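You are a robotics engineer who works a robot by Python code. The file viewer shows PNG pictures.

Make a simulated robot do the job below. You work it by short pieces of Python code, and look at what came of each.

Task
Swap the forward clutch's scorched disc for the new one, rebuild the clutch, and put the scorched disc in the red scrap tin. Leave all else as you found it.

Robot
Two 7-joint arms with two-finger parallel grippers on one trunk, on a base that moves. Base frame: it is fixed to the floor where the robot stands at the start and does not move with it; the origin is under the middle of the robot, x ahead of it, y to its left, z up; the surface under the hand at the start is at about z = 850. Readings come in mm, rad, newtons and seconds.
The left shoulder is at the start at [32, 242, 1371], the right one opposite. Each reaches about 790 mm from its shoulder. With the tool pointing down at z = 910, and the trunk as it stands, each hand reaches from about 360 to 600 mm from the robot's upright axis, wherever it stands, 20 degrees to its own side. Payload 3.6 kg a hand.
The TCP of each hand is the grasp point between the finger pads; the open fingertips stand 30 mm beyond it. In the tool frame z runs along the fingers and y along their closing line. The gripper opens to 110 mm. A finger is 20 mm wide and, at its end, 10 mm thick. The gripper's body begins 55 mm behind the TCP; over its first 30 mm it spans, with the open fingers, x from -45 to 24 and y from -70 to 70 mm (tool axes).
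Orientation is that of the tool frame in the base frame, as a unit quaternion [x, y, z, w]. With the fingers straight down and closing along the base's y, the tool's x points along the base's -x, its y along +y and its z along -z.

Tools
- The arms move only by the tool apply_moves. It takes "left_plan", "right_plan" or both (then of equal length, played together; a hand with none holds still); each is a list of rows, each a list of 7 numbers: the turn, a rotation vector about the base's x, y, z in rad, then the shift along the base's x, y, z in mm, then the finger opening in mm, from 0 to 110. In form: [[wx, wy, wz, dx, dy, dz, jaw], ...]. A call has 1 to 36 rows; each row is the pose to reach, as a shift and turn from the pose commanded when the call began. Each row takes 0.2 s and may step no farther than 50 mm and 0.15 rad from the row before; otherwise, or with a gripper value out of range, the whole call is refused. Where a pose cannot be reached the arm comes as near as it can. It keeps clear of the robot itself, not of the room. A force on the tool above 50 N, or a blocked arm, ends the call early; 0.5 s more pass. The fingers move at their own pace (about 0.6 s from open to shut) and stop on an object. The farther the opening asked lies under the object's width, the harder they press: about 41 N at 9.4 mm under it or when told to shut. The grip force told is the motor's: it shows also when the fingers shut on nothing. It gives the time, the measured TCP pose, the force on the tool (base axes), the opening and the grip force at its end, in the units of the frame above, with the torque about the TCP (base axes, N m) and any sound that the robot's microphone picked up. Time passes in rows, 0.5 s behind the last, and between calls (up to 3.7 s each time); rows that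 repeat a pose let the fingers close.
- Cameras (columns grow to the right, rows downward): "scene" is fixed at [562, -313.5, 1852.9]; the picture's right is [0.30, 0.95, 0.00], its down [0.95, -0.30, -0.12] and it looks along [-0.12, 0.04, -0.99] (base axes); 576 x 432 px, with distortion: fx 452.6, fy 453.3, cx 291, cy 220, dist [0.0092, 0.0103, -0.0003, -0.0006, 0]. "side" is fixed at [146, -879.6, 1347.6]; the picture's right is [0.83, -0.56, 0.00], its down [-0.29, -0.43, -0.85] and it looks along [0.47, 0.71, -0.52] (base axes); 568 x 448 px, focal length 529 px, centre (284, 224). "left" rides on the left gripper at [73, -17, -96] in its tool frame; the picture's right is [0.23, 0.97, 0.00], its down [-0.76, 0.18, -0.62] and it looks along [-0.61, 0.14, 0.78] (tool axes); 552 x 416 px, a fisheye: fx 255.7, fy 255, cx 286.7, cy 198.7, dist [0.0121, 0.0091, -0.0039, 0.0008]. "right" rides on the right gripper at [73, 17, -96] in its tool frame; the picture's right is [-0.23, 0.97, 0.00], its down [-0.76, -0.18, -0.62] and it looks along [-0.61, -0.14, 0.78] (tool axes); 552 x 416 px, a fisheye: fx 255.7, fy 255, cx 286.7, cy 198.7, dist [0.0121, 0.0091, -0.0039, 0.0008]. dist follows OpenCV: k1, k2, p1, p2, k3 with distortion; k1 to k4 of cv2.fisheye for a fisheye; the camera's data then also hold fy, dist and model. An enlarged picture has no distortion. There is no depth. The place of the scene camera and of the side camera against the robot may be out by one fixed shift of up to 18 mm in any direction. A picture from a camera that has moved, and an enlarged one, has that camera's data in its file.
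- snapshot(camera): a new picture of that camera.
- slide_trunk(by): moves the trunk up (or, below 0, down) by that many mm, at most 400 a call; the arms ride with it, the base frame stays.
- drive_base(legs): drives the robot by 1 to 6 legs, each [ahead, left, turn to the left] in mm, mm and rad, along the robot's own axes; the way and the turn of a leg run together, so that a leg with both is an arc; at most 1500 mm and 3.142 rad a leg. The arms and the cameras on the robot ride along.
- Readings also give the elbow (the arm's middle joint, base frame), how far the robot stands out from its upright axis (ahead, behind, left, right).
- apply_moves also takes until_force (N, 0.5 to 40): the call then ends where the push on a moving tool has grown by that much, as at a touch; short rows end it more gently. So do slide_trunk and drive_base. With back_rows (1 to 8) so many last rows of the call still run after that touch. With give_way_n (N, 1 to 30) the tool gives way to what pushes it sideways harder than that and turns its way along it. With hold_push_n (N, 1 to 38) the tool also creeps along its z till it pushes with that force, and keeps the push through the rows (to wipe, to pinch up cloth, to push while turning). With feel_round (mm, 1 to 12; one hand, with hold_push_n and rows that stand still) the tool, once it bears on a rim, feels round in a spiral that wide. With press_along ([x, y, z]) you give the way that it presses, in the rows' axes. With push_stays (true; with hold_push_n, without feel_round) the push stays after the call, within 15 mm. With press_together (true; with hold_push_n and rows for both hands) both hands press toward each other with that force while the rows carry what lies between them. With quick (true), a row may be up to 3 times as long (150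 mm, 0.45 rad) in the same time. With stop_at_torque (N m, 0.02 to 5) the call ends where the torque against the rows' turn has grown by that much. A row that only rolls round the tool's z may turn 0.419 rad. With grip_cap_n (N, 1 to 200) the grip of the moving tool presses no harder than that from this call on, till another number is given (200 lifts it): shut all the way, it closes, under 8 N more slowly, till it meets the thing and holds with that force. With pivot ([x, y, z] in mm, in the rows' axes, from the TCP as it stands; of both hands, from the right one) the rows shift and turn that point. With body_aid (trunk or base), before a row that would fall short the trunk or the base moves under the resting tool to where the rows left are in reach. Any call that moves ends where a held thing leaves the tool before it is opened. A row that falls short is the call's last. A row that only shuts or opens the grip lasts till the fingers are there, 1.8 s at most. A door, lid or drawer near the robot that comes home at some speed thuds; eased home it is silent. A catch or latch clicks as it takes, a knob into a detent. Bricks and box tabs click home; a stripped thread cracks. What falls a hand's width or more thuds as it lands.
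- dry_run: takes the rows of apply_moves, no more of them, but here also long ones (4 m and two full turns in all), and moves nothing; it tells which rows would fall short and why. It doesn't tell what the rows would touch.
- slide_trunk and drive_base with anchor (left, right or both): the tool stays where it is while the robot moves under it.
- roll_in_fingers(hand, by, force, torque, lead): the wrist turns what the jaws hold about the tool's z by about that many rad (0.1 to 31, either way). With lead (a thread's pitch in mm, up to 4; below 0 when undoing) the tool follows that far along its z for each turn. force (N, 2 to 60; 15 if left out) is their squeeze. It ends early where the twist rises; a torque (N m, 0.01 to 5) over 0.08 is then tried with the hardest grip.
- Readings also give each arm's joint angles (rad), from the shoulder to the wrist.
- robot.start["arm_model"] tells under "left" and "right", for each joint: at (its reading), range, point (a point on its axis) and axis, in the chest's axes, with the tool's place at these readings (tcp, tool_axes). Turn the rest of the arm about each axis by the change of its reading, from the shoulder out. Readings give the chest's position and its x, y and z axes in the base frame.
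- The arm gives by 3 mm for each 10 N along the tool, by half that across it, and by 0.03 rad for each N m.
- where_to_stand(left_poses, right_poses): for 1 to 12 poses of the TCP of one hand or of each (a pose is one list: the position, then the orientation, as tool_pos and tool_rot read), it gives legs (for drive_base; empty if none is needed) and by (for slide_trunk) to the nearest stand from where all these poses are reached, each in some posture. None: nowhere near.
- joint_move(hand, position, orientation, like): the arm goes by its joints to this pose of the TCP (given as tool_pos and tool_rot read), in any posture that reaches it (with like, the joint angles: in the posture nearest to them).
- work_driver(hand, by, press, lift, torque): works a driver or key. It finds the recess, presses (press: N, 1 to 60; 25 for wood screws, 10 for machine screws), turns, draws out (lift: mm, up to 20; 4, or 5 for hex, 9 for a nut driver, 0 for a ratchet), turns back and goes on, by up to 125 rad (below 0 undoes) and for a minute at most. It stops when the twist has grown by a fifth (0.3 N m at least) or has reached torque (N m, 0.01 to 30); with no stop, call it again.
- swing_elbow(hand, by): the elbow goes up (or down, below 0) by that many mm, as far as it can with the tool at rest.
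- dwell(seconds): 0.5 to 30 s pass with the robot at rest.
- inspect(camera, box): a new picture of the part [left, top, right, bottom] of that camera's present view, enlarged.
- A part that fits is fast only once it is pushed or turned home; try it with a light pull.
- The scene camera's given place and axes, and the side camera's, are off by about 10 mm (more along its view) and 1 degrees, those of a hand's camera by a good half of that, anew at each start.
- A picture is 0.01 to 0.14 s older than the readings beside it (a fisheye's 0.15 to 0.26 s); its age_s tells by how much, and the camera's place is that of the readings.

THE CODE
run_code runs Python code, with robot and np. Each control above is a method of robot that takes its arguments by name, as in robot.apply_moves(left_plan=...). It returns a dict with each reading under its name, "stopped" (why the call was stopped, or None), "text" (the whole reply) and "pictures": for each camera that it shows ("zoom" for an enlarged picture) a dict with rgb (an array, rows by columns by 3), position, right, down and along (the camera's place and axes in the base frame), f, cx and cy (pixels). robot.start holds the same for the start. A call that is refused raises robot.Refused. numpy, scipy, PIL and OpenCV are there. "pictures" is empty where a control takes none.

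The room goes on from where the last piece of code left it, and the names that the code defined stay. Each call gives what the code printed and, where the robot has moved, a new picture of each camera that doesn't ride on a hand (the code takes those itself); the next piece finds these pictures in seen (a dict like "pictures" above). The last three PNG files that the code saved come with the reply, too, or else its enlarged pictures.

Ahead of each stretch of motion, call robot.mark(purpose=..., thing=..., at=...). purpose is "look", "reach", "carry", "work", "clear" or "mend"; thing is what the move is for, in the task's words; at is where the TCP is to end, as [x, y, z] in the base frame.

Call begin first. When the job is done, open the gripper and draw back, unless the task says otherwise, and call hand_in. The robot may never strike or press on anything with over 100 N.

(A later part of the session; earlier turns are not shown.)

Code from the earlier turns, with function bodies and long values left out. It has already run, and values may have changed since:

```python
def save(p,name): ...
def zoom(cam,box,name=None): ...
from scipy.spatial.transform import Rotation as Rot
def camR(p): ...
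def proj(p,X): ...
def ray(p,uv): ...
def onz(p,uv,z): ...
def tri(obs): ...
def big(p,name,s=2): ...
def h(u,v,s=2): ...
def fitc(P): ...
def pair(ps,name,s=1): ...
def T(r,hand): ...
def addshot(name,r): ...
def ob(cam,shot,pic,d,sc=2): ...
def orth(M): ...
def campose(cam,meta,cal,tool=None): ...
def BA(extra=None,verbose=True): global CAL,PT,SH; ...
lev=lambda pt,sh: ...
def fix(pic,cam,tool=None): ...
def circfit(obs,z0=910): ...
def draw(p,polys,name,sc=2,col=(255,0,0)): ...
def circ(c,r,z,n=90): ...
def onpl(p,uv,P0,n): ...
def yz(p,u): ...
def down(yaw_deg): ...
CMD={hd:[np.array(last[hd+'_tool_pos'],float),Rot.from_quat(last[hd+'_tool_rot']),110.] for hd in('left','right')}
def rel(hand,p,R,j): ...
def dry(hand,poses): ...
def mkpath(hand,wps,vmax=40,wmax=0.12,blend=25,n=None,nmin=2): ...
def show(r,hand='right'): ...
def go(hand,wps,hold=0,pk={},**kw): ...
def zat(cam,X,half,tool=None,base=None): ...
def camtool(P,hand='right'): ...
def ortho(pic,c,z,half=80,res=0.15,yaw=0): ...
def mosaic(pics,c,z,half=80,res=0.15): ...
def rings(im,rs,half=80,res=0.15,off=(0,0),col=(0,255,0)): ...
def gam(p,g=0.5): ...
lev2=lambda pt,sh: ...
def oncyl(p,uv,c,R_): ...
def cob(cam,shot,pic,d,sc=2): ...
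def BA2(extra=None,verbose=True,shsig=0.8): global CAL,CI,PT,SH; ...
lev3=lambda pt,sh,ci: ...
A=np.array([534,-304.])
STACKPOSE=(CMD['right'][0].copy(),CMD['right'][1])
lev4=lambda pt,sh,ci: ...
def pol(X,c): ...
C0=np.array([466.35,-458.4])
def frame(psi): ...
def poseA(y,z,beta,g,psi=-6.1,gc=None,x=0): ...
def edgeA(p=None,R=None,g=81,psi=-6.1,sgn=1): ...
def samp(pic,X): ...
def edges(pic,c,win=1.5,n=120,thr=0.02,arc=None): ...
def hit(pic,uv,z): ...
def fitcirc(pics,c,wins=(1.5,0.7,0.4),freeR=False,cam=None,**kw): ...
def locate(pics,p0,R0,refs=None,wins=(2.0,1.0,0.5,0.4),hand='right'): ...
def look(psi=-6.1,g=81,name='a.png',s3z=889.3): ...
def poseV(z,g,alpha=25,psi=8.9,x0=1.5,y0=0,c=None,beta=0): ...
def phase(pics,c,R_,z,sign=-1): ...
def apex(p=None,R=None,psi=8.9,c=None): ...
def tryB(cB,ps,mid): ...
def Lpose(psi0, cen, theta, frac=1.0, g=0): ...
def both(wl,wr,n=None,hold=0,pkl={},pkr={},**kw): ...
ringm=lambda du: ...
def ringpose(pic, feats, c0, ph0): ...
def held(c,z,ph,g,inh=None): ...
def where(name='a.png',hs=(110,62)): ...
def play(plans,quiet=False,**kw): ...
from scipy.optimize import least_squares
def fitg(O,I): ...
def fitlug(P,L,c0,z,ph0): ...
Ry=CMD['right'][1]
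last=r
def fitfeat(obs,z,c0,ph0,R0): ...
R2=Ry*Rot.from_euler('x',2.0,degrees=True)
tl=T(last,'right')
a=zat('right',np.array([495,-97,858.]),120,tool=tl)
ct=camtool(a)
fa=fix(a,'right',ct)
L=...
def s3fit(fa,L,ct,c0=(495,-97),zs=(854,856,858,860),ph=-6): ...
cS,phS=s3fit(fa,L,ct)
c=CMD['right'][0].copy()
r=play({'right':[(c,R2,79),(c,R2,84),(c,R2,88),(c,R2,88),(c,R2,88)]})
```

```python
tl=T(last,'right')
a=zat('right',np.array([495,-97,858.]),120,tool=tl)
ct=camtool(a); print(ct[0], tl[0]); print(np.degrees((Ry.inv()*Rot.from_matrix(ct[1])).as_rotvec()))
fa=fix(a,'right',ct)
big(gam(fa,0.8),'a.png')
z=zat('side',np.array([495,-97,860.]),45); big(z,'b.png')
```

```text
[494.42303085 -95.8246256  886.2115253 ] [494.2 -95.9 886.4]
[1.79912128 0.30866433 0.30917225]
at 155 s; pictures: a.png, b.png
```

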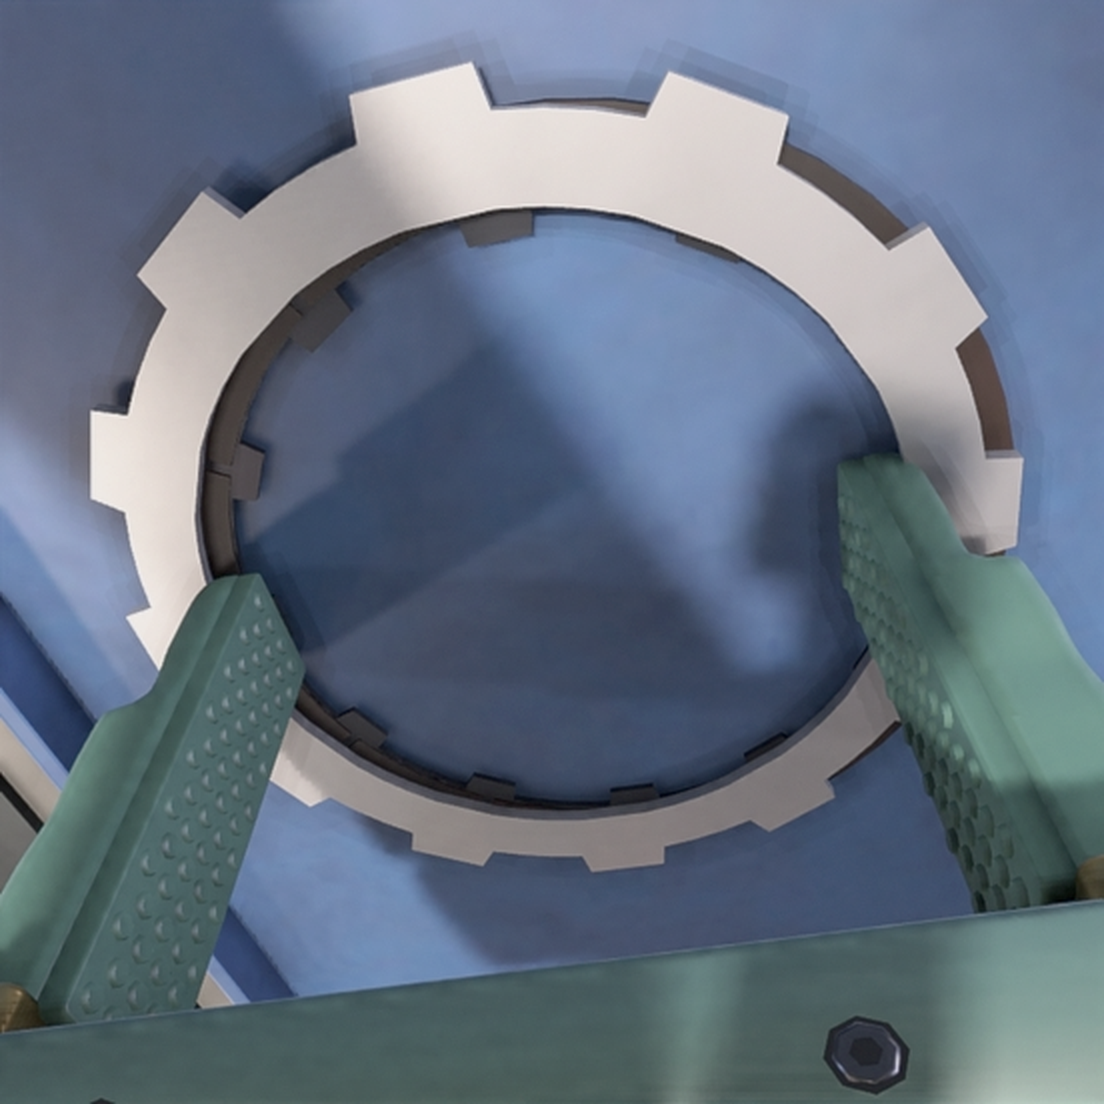

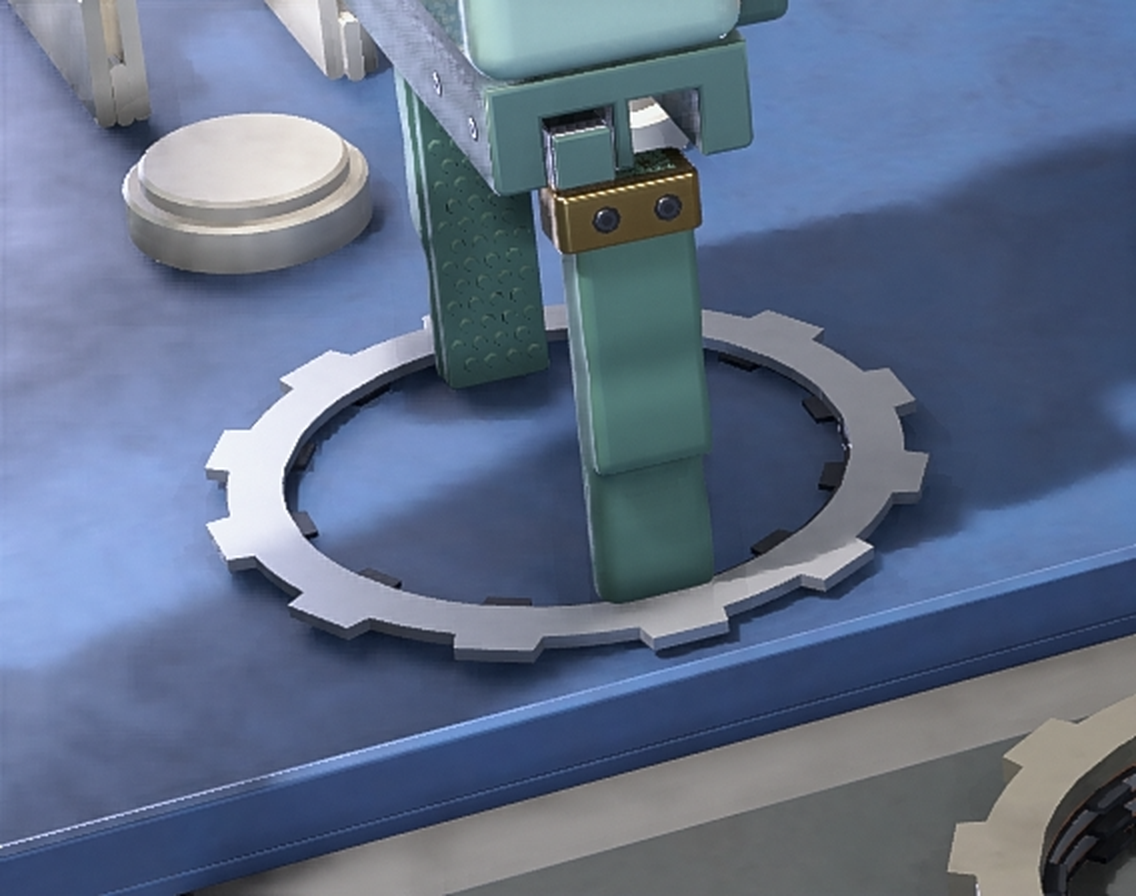

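```python
robot.mark(purpose='carry',thing='steel plate back into the drum',at=[466,-458,921])
c=CMD['right'][0].copy()
r=play({'right':[(c+[0,0,dz],R2,88) for dz in (1.2,3,6,11,16)]})
```

```text
t 156.6 right pos [495.9 -93.8 900.5] err [ 2.2  1.2 -1.8] [ 0.3   0.3  -0.24] F [-0.9, -0.3, -0.7] M [0.01, 0.01, -0.04] gap 85.3 gf 0.1 STOP: None []
at 157 s; pictures: scene, side
```

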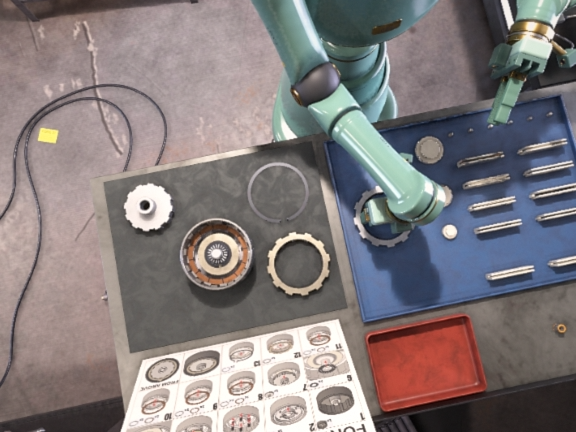

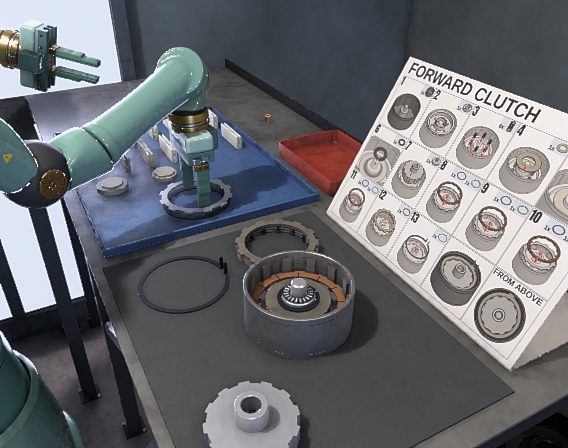

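```python
tl=T(last,'right')
a=zat('right',np.array([495,-97,874.]),120,tool=tl)
ct=camtool(a); print(ct[0], tl[0])
fa=fix(a,'right',ct)
big(gam(fa,0.8),'a.png')
z=zat('side',np.array([495,-97,868.]),45); big(z,'b.png')
```

```text
[493.88456948 -95.9266449  900.68787529] [495.9 -93.8 900.5]
at 157 s; pictures: a.png, b.png
```

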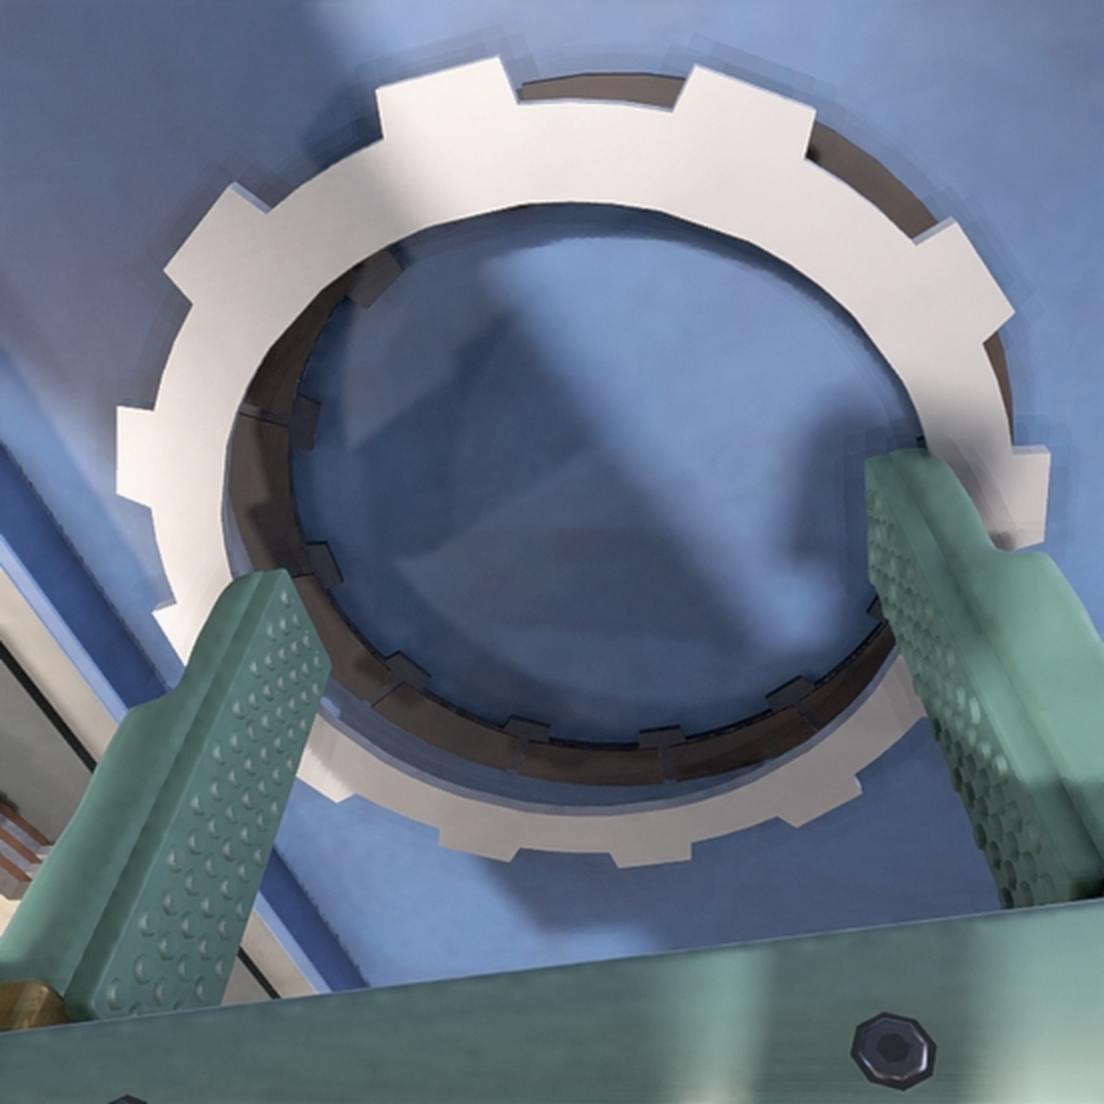

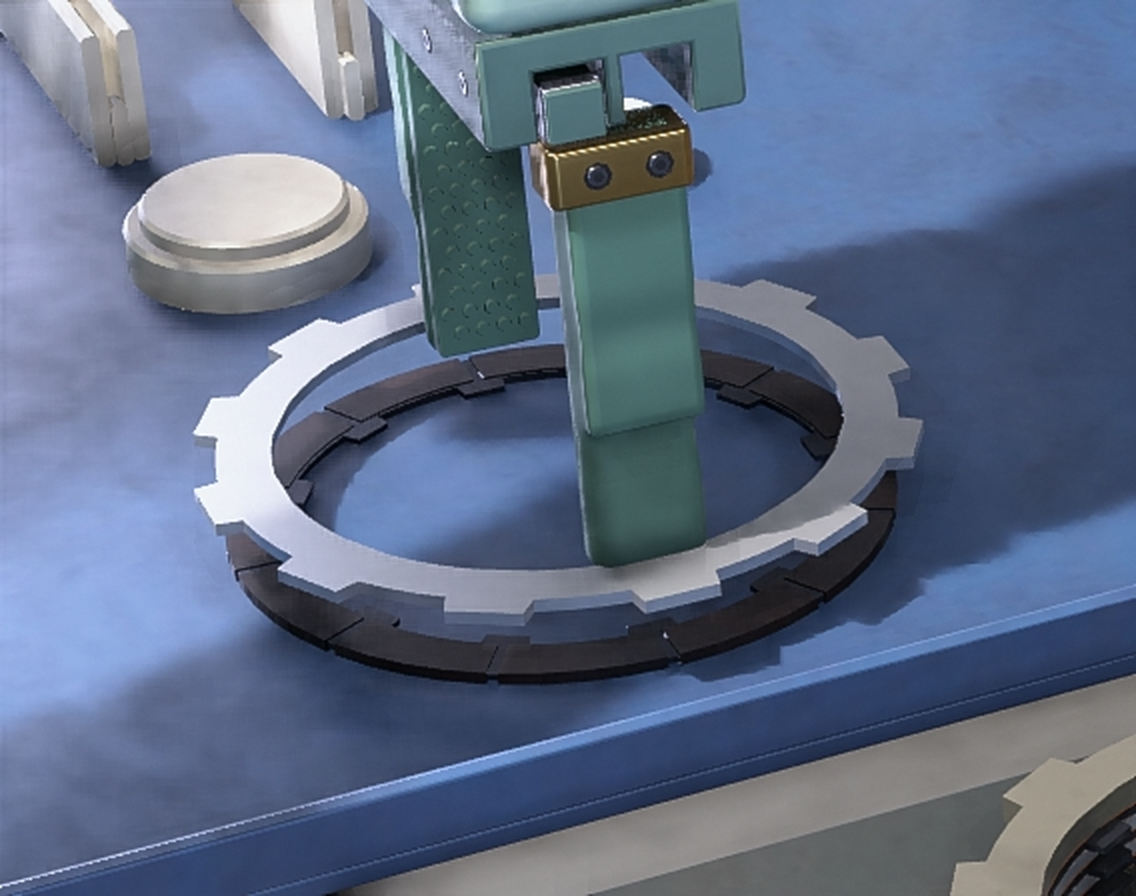

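```python
L=[((377,91),(499,57)),((697,66),(815,111)),((954,219),(1014,312)),((1049,453),(1043,541)),((232,184),(163,270)),((117,406),(117,494)),((440,845),(511,861)),((619,867),(691,858)),((797,827),(862,791))]
def pose6(fa,L,ct,c0,ph0,R=66.7,w=7.0):
    uv=np.array([h(*u) for l in L for u in l])
    X=np.array([onz(fa,u,c0[2]) for u in uv])
    M=[]
    for i in range(len(L)):
        m=(X[2*i]+X[2*i+1])/2; a=np.degrees(np.arctan2(m[1]-c0[1],m[0]-c0[0])); k=np.round((a-ph0)/30); aa=np.radians(30*k)
        er=np.array([np.cos(aa),np.sin(aa),0]); et=np.array([-np.sin(aa),np.cos(aa),0])
        etw=Rot.from_euler('z',ph0,degrees=True).apply(et)
        for j in (0,1):
            M.append((er,et*np.sign((X[2*i+j]-m)@etw)))
    def f(x):
        Rr_=Rot.from_euler('z',x[5],degrees=True)*Rot.from_rotvec(np.radians([x[3],x[4],0]))
        P=np.array([x[:3]+Rr_.apply(er*R+et*x[6]) for er,et in M])
        return (np.array([np.ravel(proj(fa,p)) for p in P])-uv).ravel()
    s=least_squares(f,[*c0,0,0,ph0,w]); x=s.x
    Rr_=Rot.from_euler('z',x[5],degrees=True)*Rot.from_rotvec(np.radians([x[3],x[4],0]))
    print('pose',np.round(x,2),'px',np.abs(s.fun).mean().round(2))
    Rt=Rot.from_matrix(ct[1])
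    return Rt.inv().apply(x[:3]-ct[0]), Rt.inv()*Rr_
pin,Rin=pose6(fa,L,ct,np.array([494,-97,873.5]),-8)
print(pin)
def toolfor(c,ph,pin,Rin):
    Rt=Rot.from_euler('z',ph,degrees=True)*Rin.inv()
    return np.array(c)-Rt.apply(pin),Rt
p_,R_=toolfor([C0[0],C0[1],928],-6.1,pin,Rin); print(p_,np.degrees((down(-6.1).inv()*R_).as_rotvec()))
```

```text
pose [ 4.9324e+02 -9.6670e+01  8.7333e+02 -2.4000e-01  7.0000e-02 -7.7500e+00
  7.0400e+00] px 0.39
[ 0.40439029  0.06955021 27.37384233]
[ 466.92449456 -457.75388248  955.36326188] [1.62402489 0.20152956 0.34714072]
at 157 s; pictures: none, as the robot has not moved
```

```python
c=CMD['right'][0].copy()
RS=R_
tg=p_+np.array([-0.5,0.5,0.5])
w=[(c+[0,-10,35],R2,88),(np.array([478,-300,966.]),RS,88),(np.array([tg[0],tg[1],967.]),RS,88),(tg,RS,88)]
ps=mkpath('right',w,vmax=28,blend=25)
for q in ps: print(np.round(q[0],1))
r=play({'right':ps})
```

```text
[493.7 -96.9 908.9]
[ 493.6 -101.4  922.1]
[ 492.9 -114.3  934.9]
[ 491.2 -135.5  941.8]
[ 489.3 -159.6  945.3]
[ 487.4 -183.6  948.9]
[ 485.4 -207.7  952.4]
[ 483.5 -231.7  955.9]
[ 481.6 -255.8  959.5]
[ 479.6 -279.8  963. ]
[ 477.7 -304.   965.3]
[ 475.9 -328.2  966.2]
[ 474.1 -352.6  966.3]
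[ 472.3 -376.9  966.5]
[ 470.5 -401.2  966.6]
[ 468.8 -425.5  966.8]
[ 467.3 -445.2  965. ]
[ 466.5 -456.9  962.4]
[ 466.4 -457.3  955.9]
t 160.7 right pos [ 468.2 -456.9  955.3] err [ 1.8  0.4 -0.6] [0.24 0.04 0.14] F [0.5, 1.0, -0.7] M [0.01, 0.0, 0.0] gap 85.3 gf 0.1 STOP: None []
at 161 s; pictures: scene, side
```

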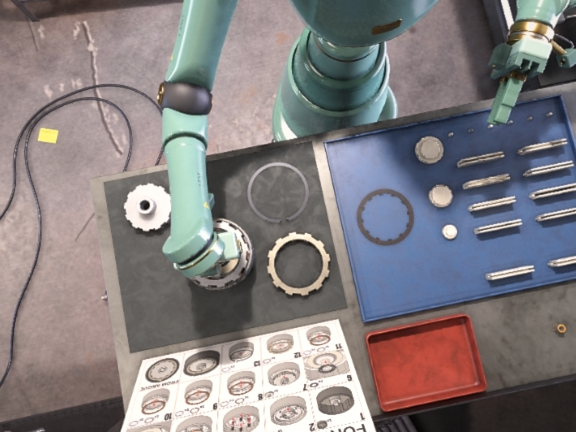

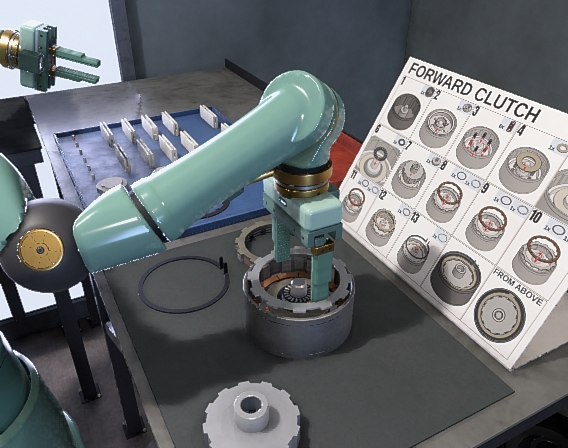

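```python
pv,R0v,fpv=where('a.png',hs=(125,62))
Rv=Rot.from_matrix(R0v) if not isinstance(R0v,Rot) else R0v
cS=pv+Rv.apply(pin); print('plate centre off',np.round(cS[:2]-C0[:2],2),'z',cS[2].round(2),'angles',np.round((Rv*Rin).as_euler('zyx',degrees=True),2))
```

```text
vision [ 467.38 -458.77  956.51] [63, 31, 101, 82] 0.031 minus cmd [ 0.95 -1.52  0.65] rot err [0.22 0.09 0.19]
plate centre off [ 0.41 -0.91] z 929.15 angles [-5.91  0.09  0.22]
at 161 s; pictures: a.png
```

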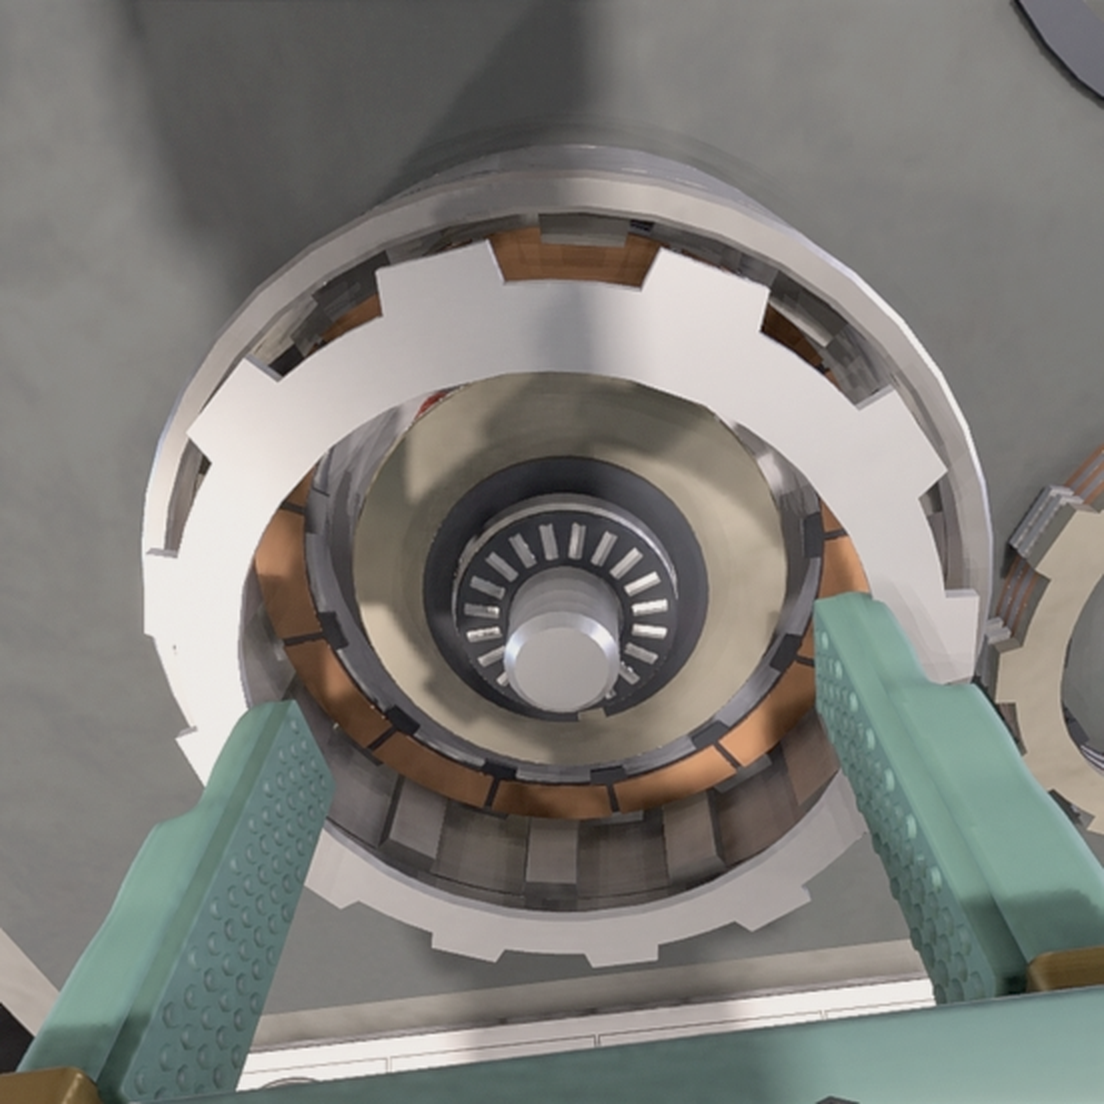

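```python
c=CMD['right'][0].copy()+np.array([-0.4,0.9,0])
r=play({'right':[(c+[0,0,-dz],RS,88) for dz in (2.5,5.5,8,10,12,14.5,17)]},until_force=2.2)
```

```text
t 162.9 right pos [ 467.2 -455.7  937.6] err [ 1.2  0.7 -1.3] [ 0.11 -0.18  0.14] F [0.7, -0.6, -0.1] M [-0.03, -0.08, -0.04] gap 85.3 gf 0.1 STOP: stopped in row 7 (right hand): the force on the tool changed by as much as was asked; the commanded pose now lies on the row's line, as far along as the tool got []
at 163 s; pictures: scene, side
```

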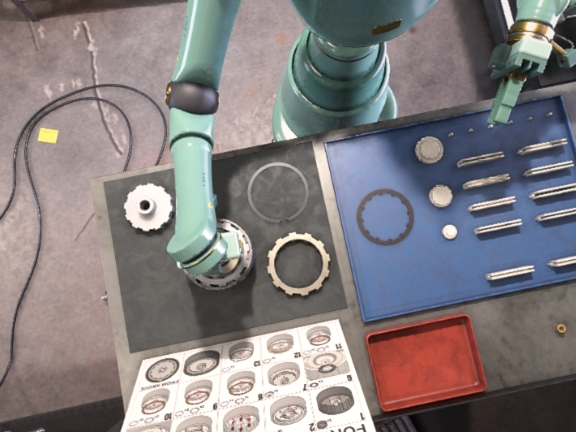

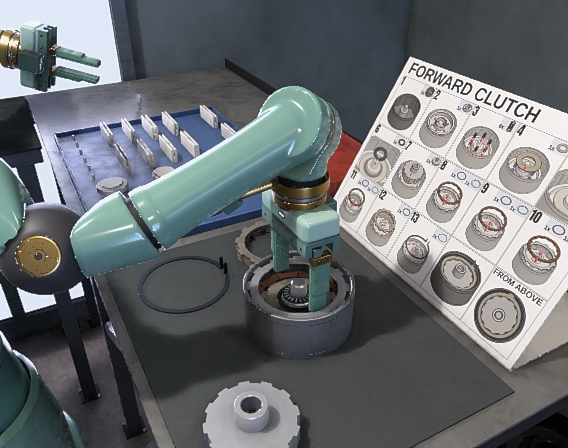

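```python
def chk(name='a.png',hs=(125,62)):
    global pv,R0v,fpv,Rv,cS
    pv,R0v,fpv=where(name,hs=hs)
    Rv=Rot.from_matrix(R0v) if not isinstance(R0v,Rot) else R0v
    cS=pv+Rv.apply(pin); print('centre off',np.round(cS[:2]-C0[:2],2),'z',cS[2].round(2),'angles',np.round((Rv*Rin).as_euler('zyx',degrees=True),2))
chk()
```

```text
vision [ 466.4  -457.17  937.97] [59, 37, 96, 88] 0.037 minus cmd [ 0.38 -0.82 -0.9 ] rot err [ 0.07 -0.04  0.11]
centre off [-0.5   0.62] z 910.6 angles [-5.99 -0.04  0.07]
at 163 s; pictures: a.png
```

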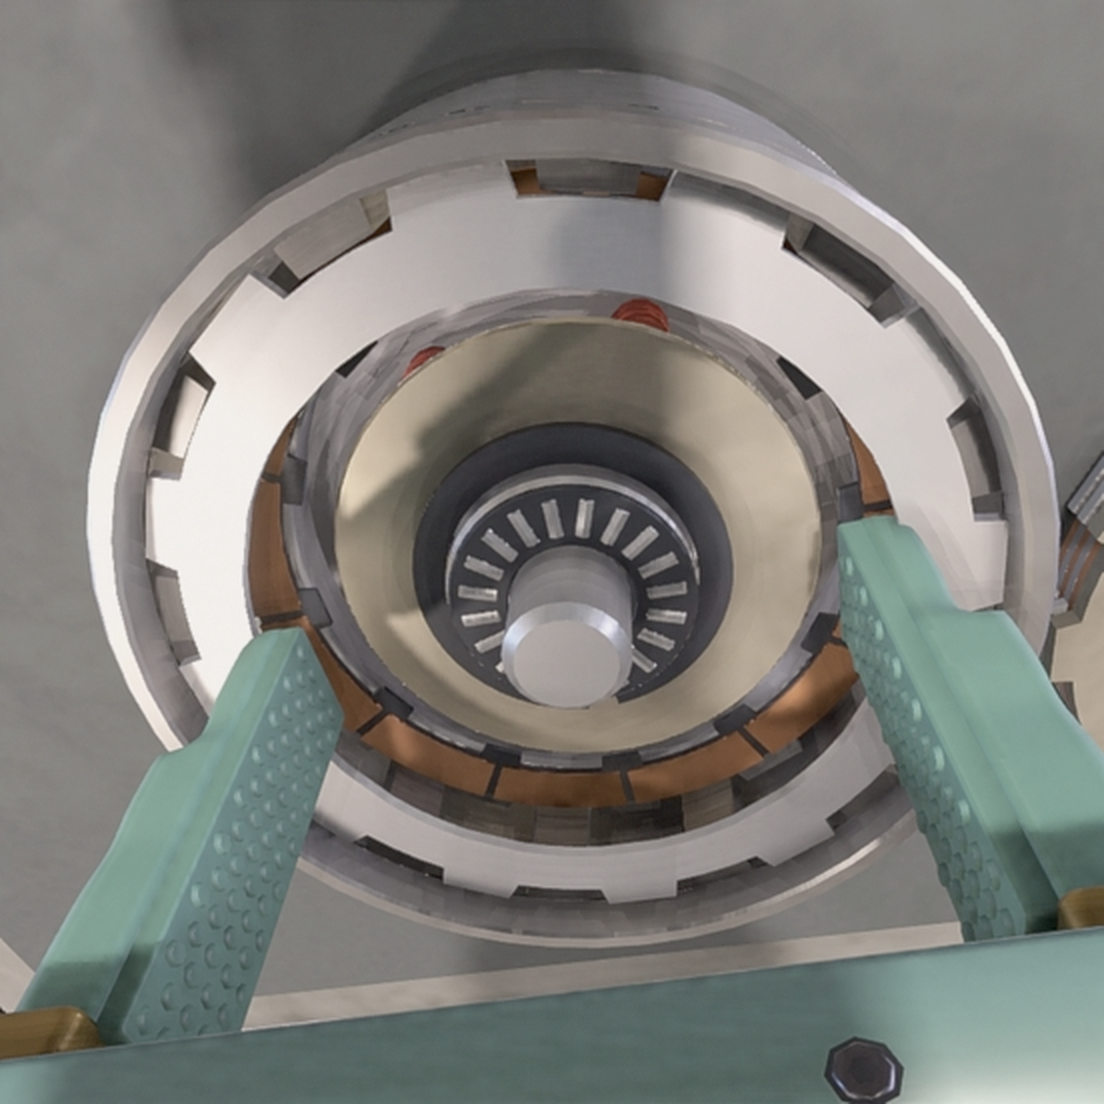

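```python
P=fpv[0]
L=[((247,275),(188,352)),((146,479),(146,559)),((446,891),(511,898)),((609,903),(678,894)),((772,867),(834,834)),((674,170),(790,210)),((908,299),(971,398)),((1006,523),(998,603))]
p2,R2_=pose6(P,L,(pv,Rv.as_matrix()),np.array([C0[0],C0[1],910.5]),-6)
print(p2,pin)
for nm,c_ in (('inner',[C0[0],C0[1],910.5,52.25]),('rim in',[C0[0],C0[1],918,68.1]),('rim out',[C0[0],C0[1],918,73])):
    f=fitcirc(fpv,c_,freeR=True); print(nm,np.round(f[0][:2]-C0[:2],2),np.round(f[0][3],2),f[1:])
tl=T(last,'right')
a=zat('right',np.array([C0[0]+60,C0[1],909]),45,tool=tl); big(gam(a,0.6),'a.png')
a=zat('right',np.array([C0[0]-55,C0[1]+15,909]),60,tool=tl); big(gam(a,0.6),'b.png')
s=zat('scene',np.array([C0[0],C0[1]+40,909]),26); big(gam(s,0.7),'c.png')
```

```text
pose [ 4.6623e+02 -4.5837e+02  9.1039e+02  2.8000e-01 -2.8000e-01 -5.7900e+00
  7.2800e+00] px 1.12
[-0.04348428 -0.46664947 27.60152624] [ 0.40439029  0.06955021 27.37384233]
inner [-0.3   0.45] 52.4 (31, 0.04400115358669865)
rim in [-0.08 -0.55] 68.03 (41, 0.054815825113252004)
rim out [-0.54  0.22] 71.74 (47, 0.027839120134089512)
at 163 s; pictures: a.png, b.png, c.png
```

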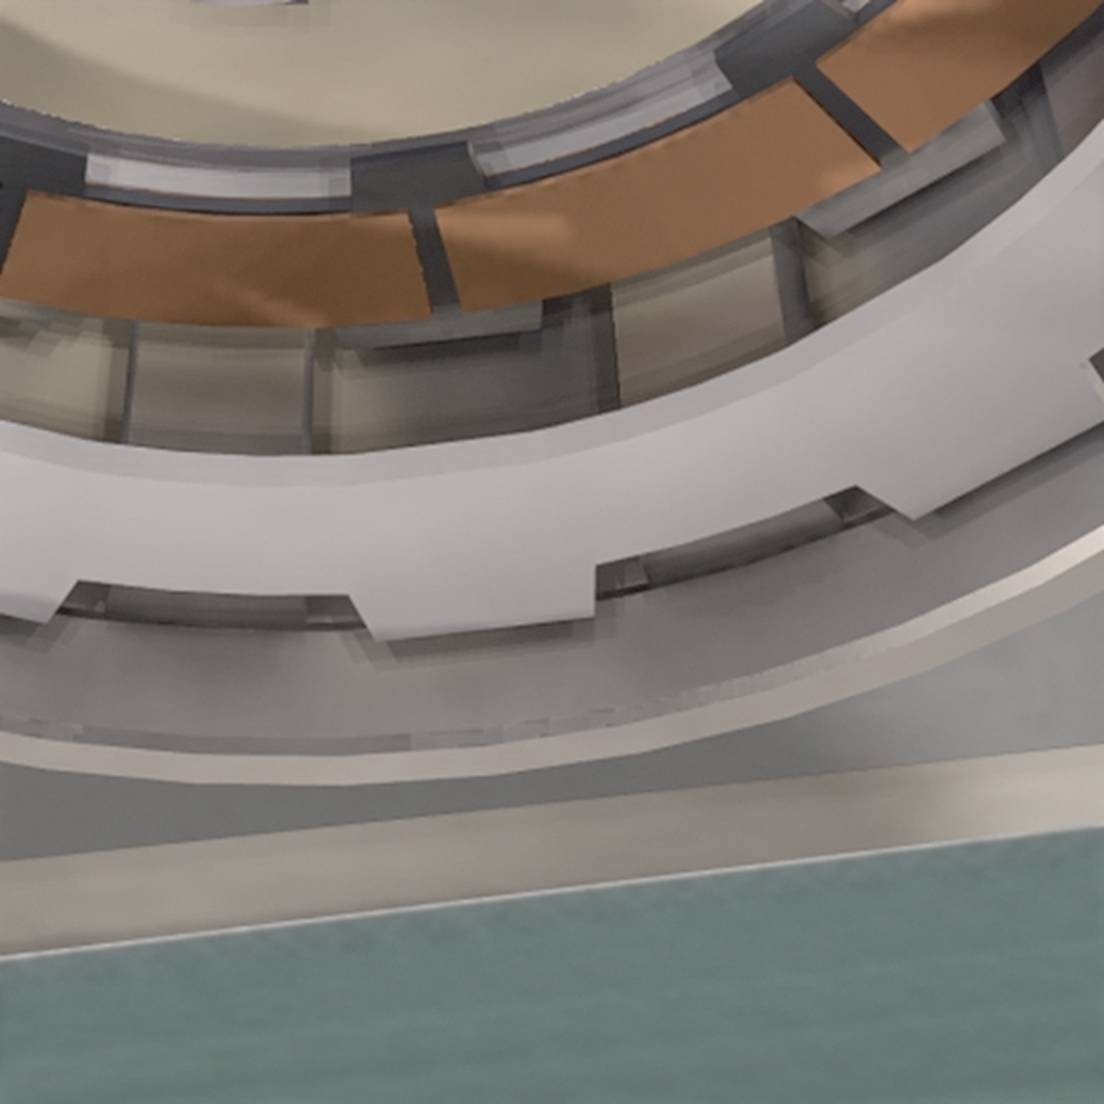

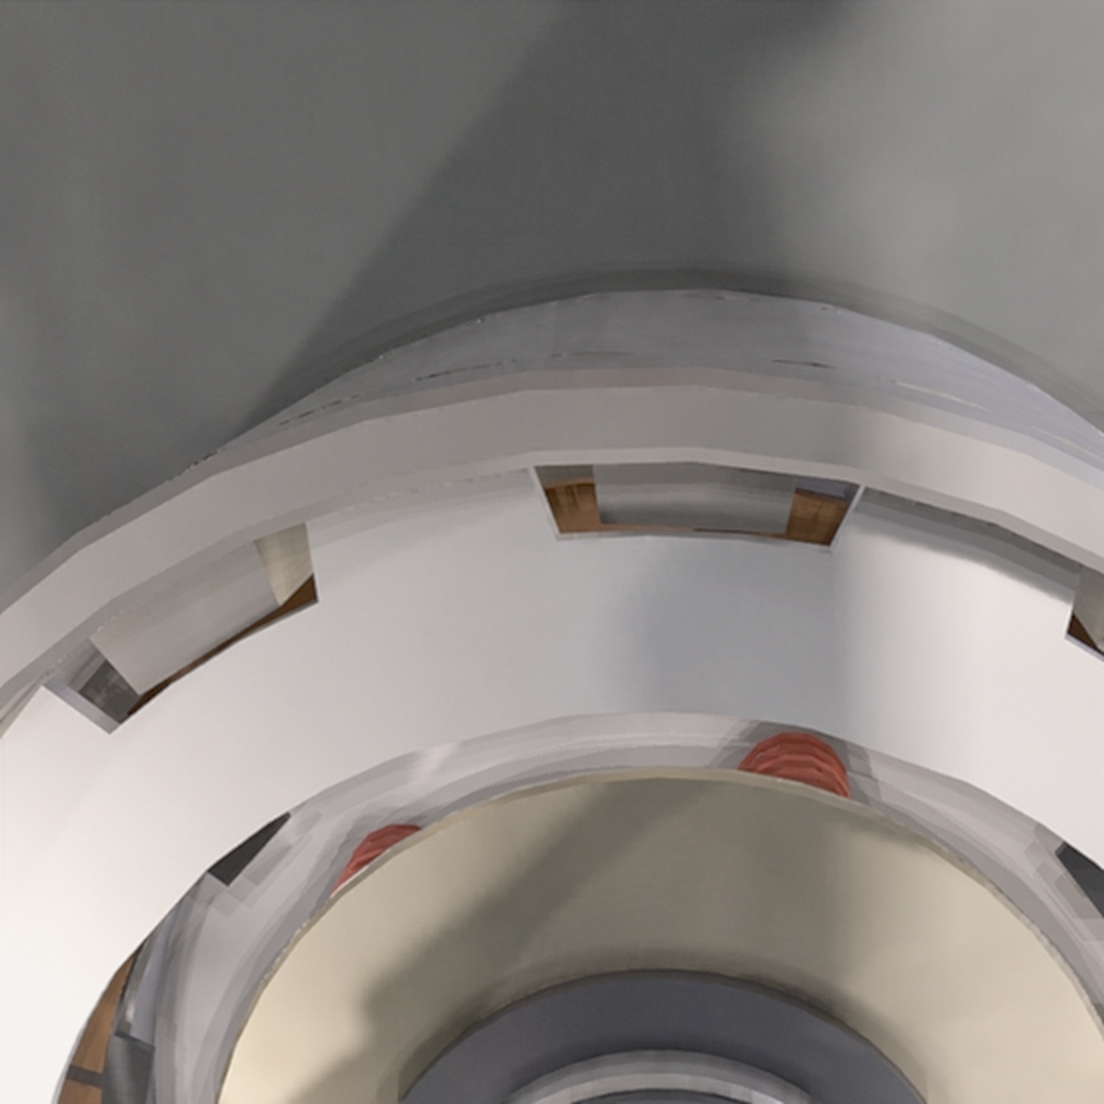

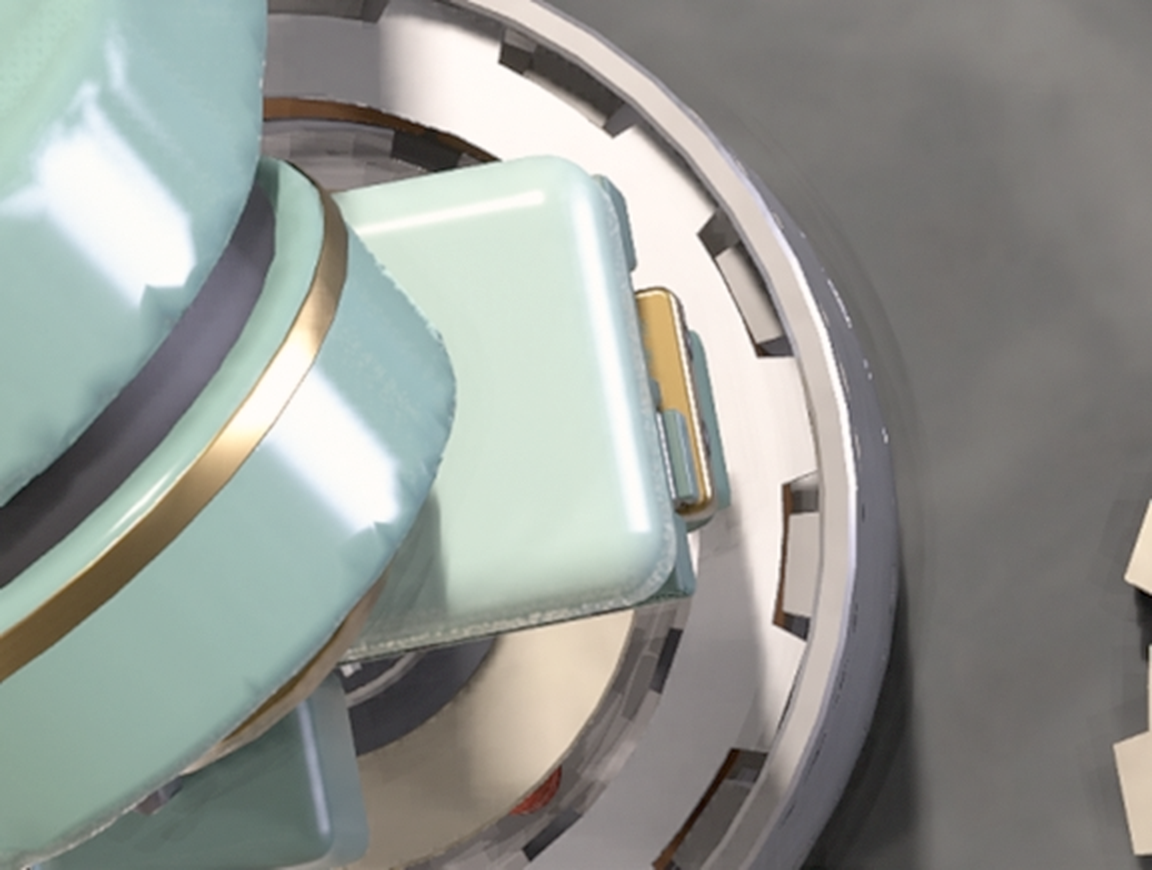

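```python
c=CMD['right'][0].copy()+np.array([0,-0.3,0])
r=play({'right':[(c+[0,0,-dz],RS,88) for dz in (1,2,3.2,5,7.5,10,12.5,14.5,16,17.2,18.4,19.6,20.8,22)]},until_force=3)
print(CMD['right'][0])
```

```text
t 166.0 right pos [ 468.4 -456.9  921.9] err [ 2.4 -0.2 -0. ] [0.35 0.04 0.25] F [-0.1, -0.4, 1.4] M [0.12, 0.03, 0.04] gap 85.3 gf 0.0 STOP: stopped in row 13 (right hand): the force on the tool changed by as much as was asked; the commanded pose now lies on the row's line, as far along as the tool got []
[ 466.02449456 -456.65388248  921.90326188]
at 166 s; pictures: scene, side
```

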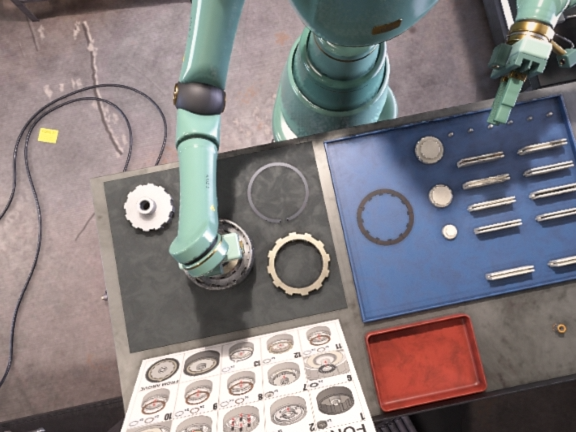

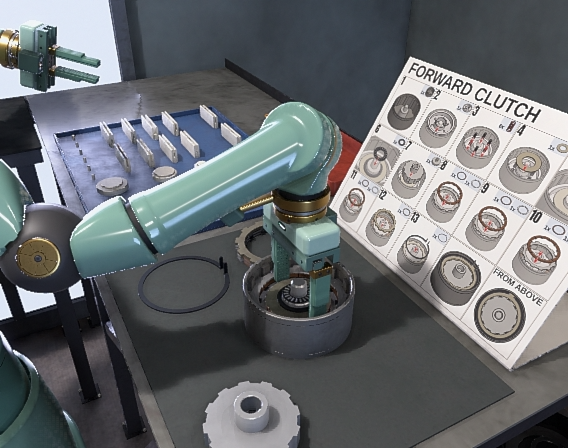

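```python
chk(hs=(115,62))
```

```text
vision [ 467.09 -457.69  921.12] [64, 52, 84, 76] 0.045 minus cmd [ 1.07 -1.03 -0.78] rot err [0.26 0.1  0.22]
centre off [0.12 0.19] z 893.76 angles [-5.88  0.1   0.26]
at 166 s; pictures: a.png
```

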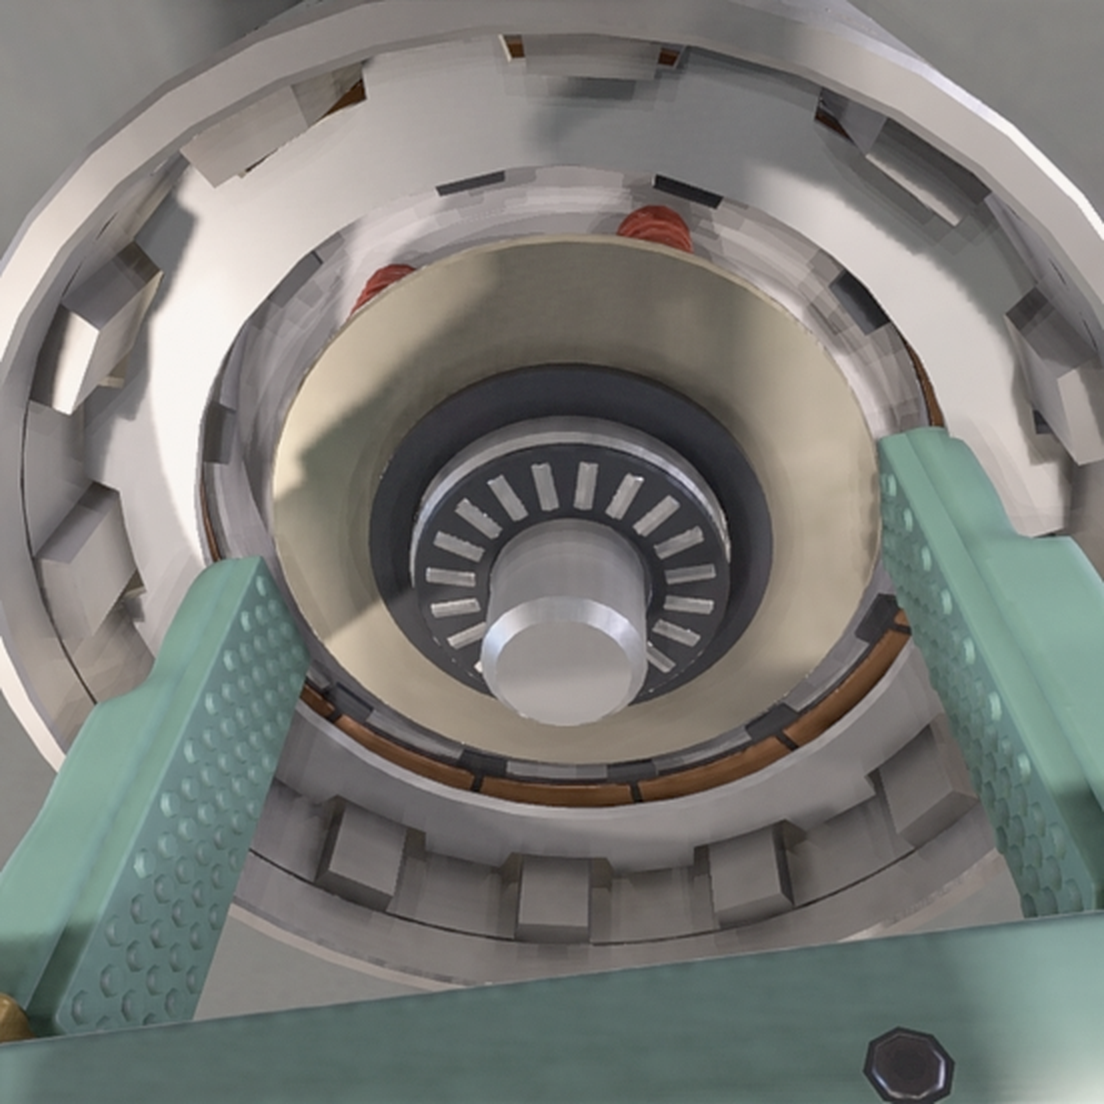

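```python
robot.mark(purpose='clear',thing='steel plate',at=[466,-457,930])
c=CMD['right'][0].copy()
r=play({'right':[(c+[0,0,0.4],RS,79),(c+[0,0,2],RS,67),(c+[0,-0.5,8],down(-6.1),67)]})
```

```text
t 167.3 right pos [ 468.1 -457.4  929.2] err [ 2.1 -0.2 -0.7] [0.12 0.11 0.03] F [-0.8, 1.0, -0.2] M [0.06, 0.02, -0.02] gap 67.1 gf 0.1 STOP: None []
at 167 s; pictures: scene, side
```

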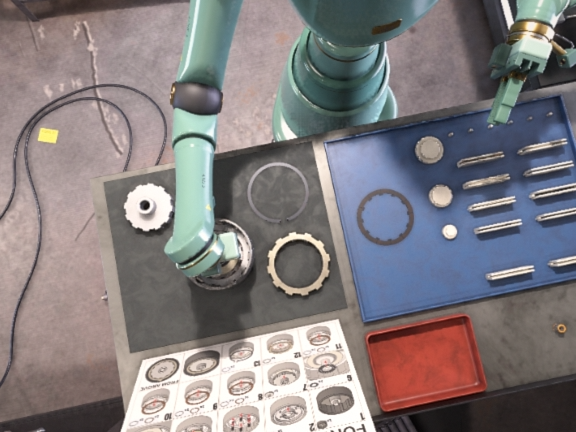

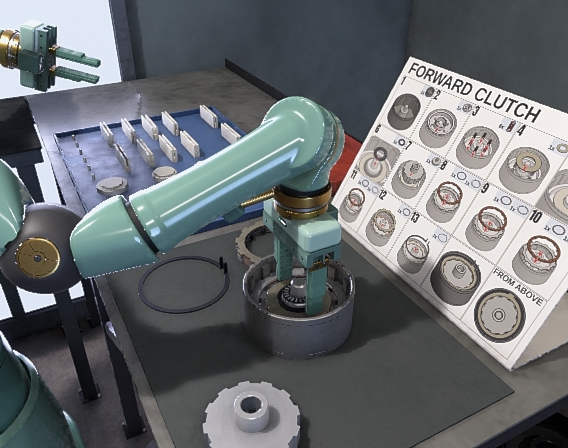

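```python
pv,R0v,fpv=where('a.png',hs=(115,62))
for z in (889.3,):
    f=fitcirc(fpv,[C0[0],C0[1],z,52.25],freeR=True); print(np.round(f[0][:2]-C0[:2],2),f[0][2:],f[1:])
print(A,STACKPOSE)
```

```text
vision [ 467.53 -458.78  927.53] [38, 11, 55, 48] 0.054 minus cmd [ 1.51 -1.63 -2.37] rot err [0.11 0.18 0.02]
[0.47 0.07] [889.3         51.76994676] (56, 0.027760086900713077)
[ 534. -304.] (array([ 534. , -304. ,  883.4]), Rotation.from_matrix(array([[-0.99433794,  0.10626407,  0.        ],
                            [ 0.10626407,  0.99433794,  0.        ],
                            [ 0.        ,  0.        , -1.        ]])))
at 167 s; pictures: a.png
```

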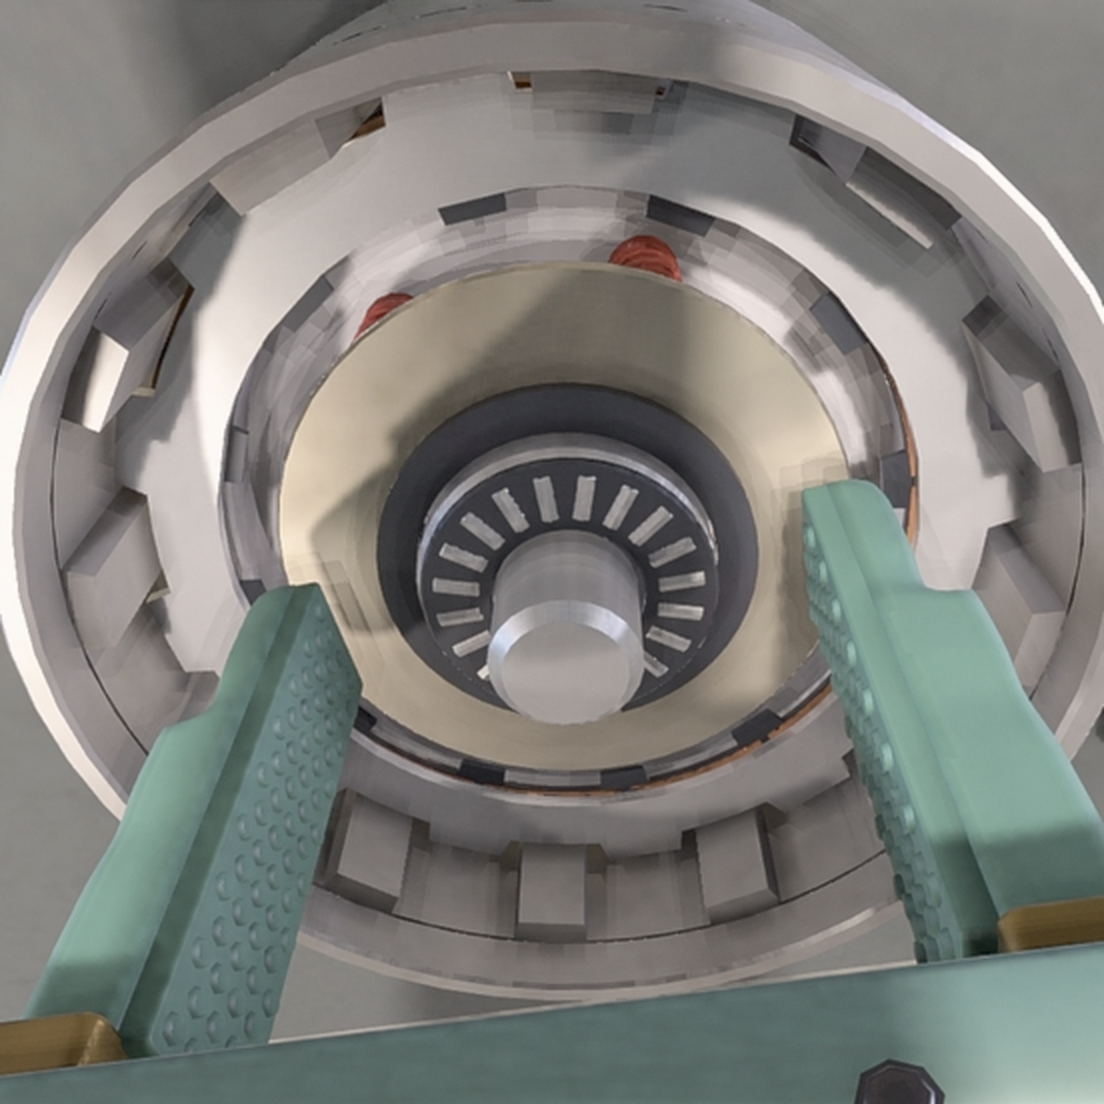

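```python
c=CMD['right'][0].copy(); RY=down(-6.1)
robot.mark(purpose='reach',thing='upper stack of discs, steels and pressure plate',at=[534,-304,882])
w=[(np.array([c[0],c[1],970.]),RY,67),(np.array([515,-345,958.]),RY,67),(np.array([533.5,-303.5,935.]),RY,67),(np.array([533.5,-303.5,904.]),RY,67)]
ps=mkpath('right',w,vmax=36,blend=18)
for q in ps: print(np.round(q[0],1))
r=play({'right':ps})
```

```text
[ 466.  -457.2  940.2]
[ 466.9 -455.   960.9]
[ 475.2 -436.1  967.7]
[ 487.  -409.1  964.9]
[ 498.8 -382.   962. ]
[ 510.6 -355.1  958.7]
[ 521.8 -329.7  949.5]
[ 531.2 -308.7  934. ]
[ 533.5 -303.5  914.3]
[ 533.5 -303.5  904. ]
t 169.7 right pos [ 536.3 -302.5  903.1] err [ 2.8  1.  -0.9] [0.24 0.22 0.14] F [0.4, 0.1, -0.5] M [0.01, -0.03, 0.02] gap 67.1 gf 0.0 STOP: None []
at 170 s; pictures: scene, side
```

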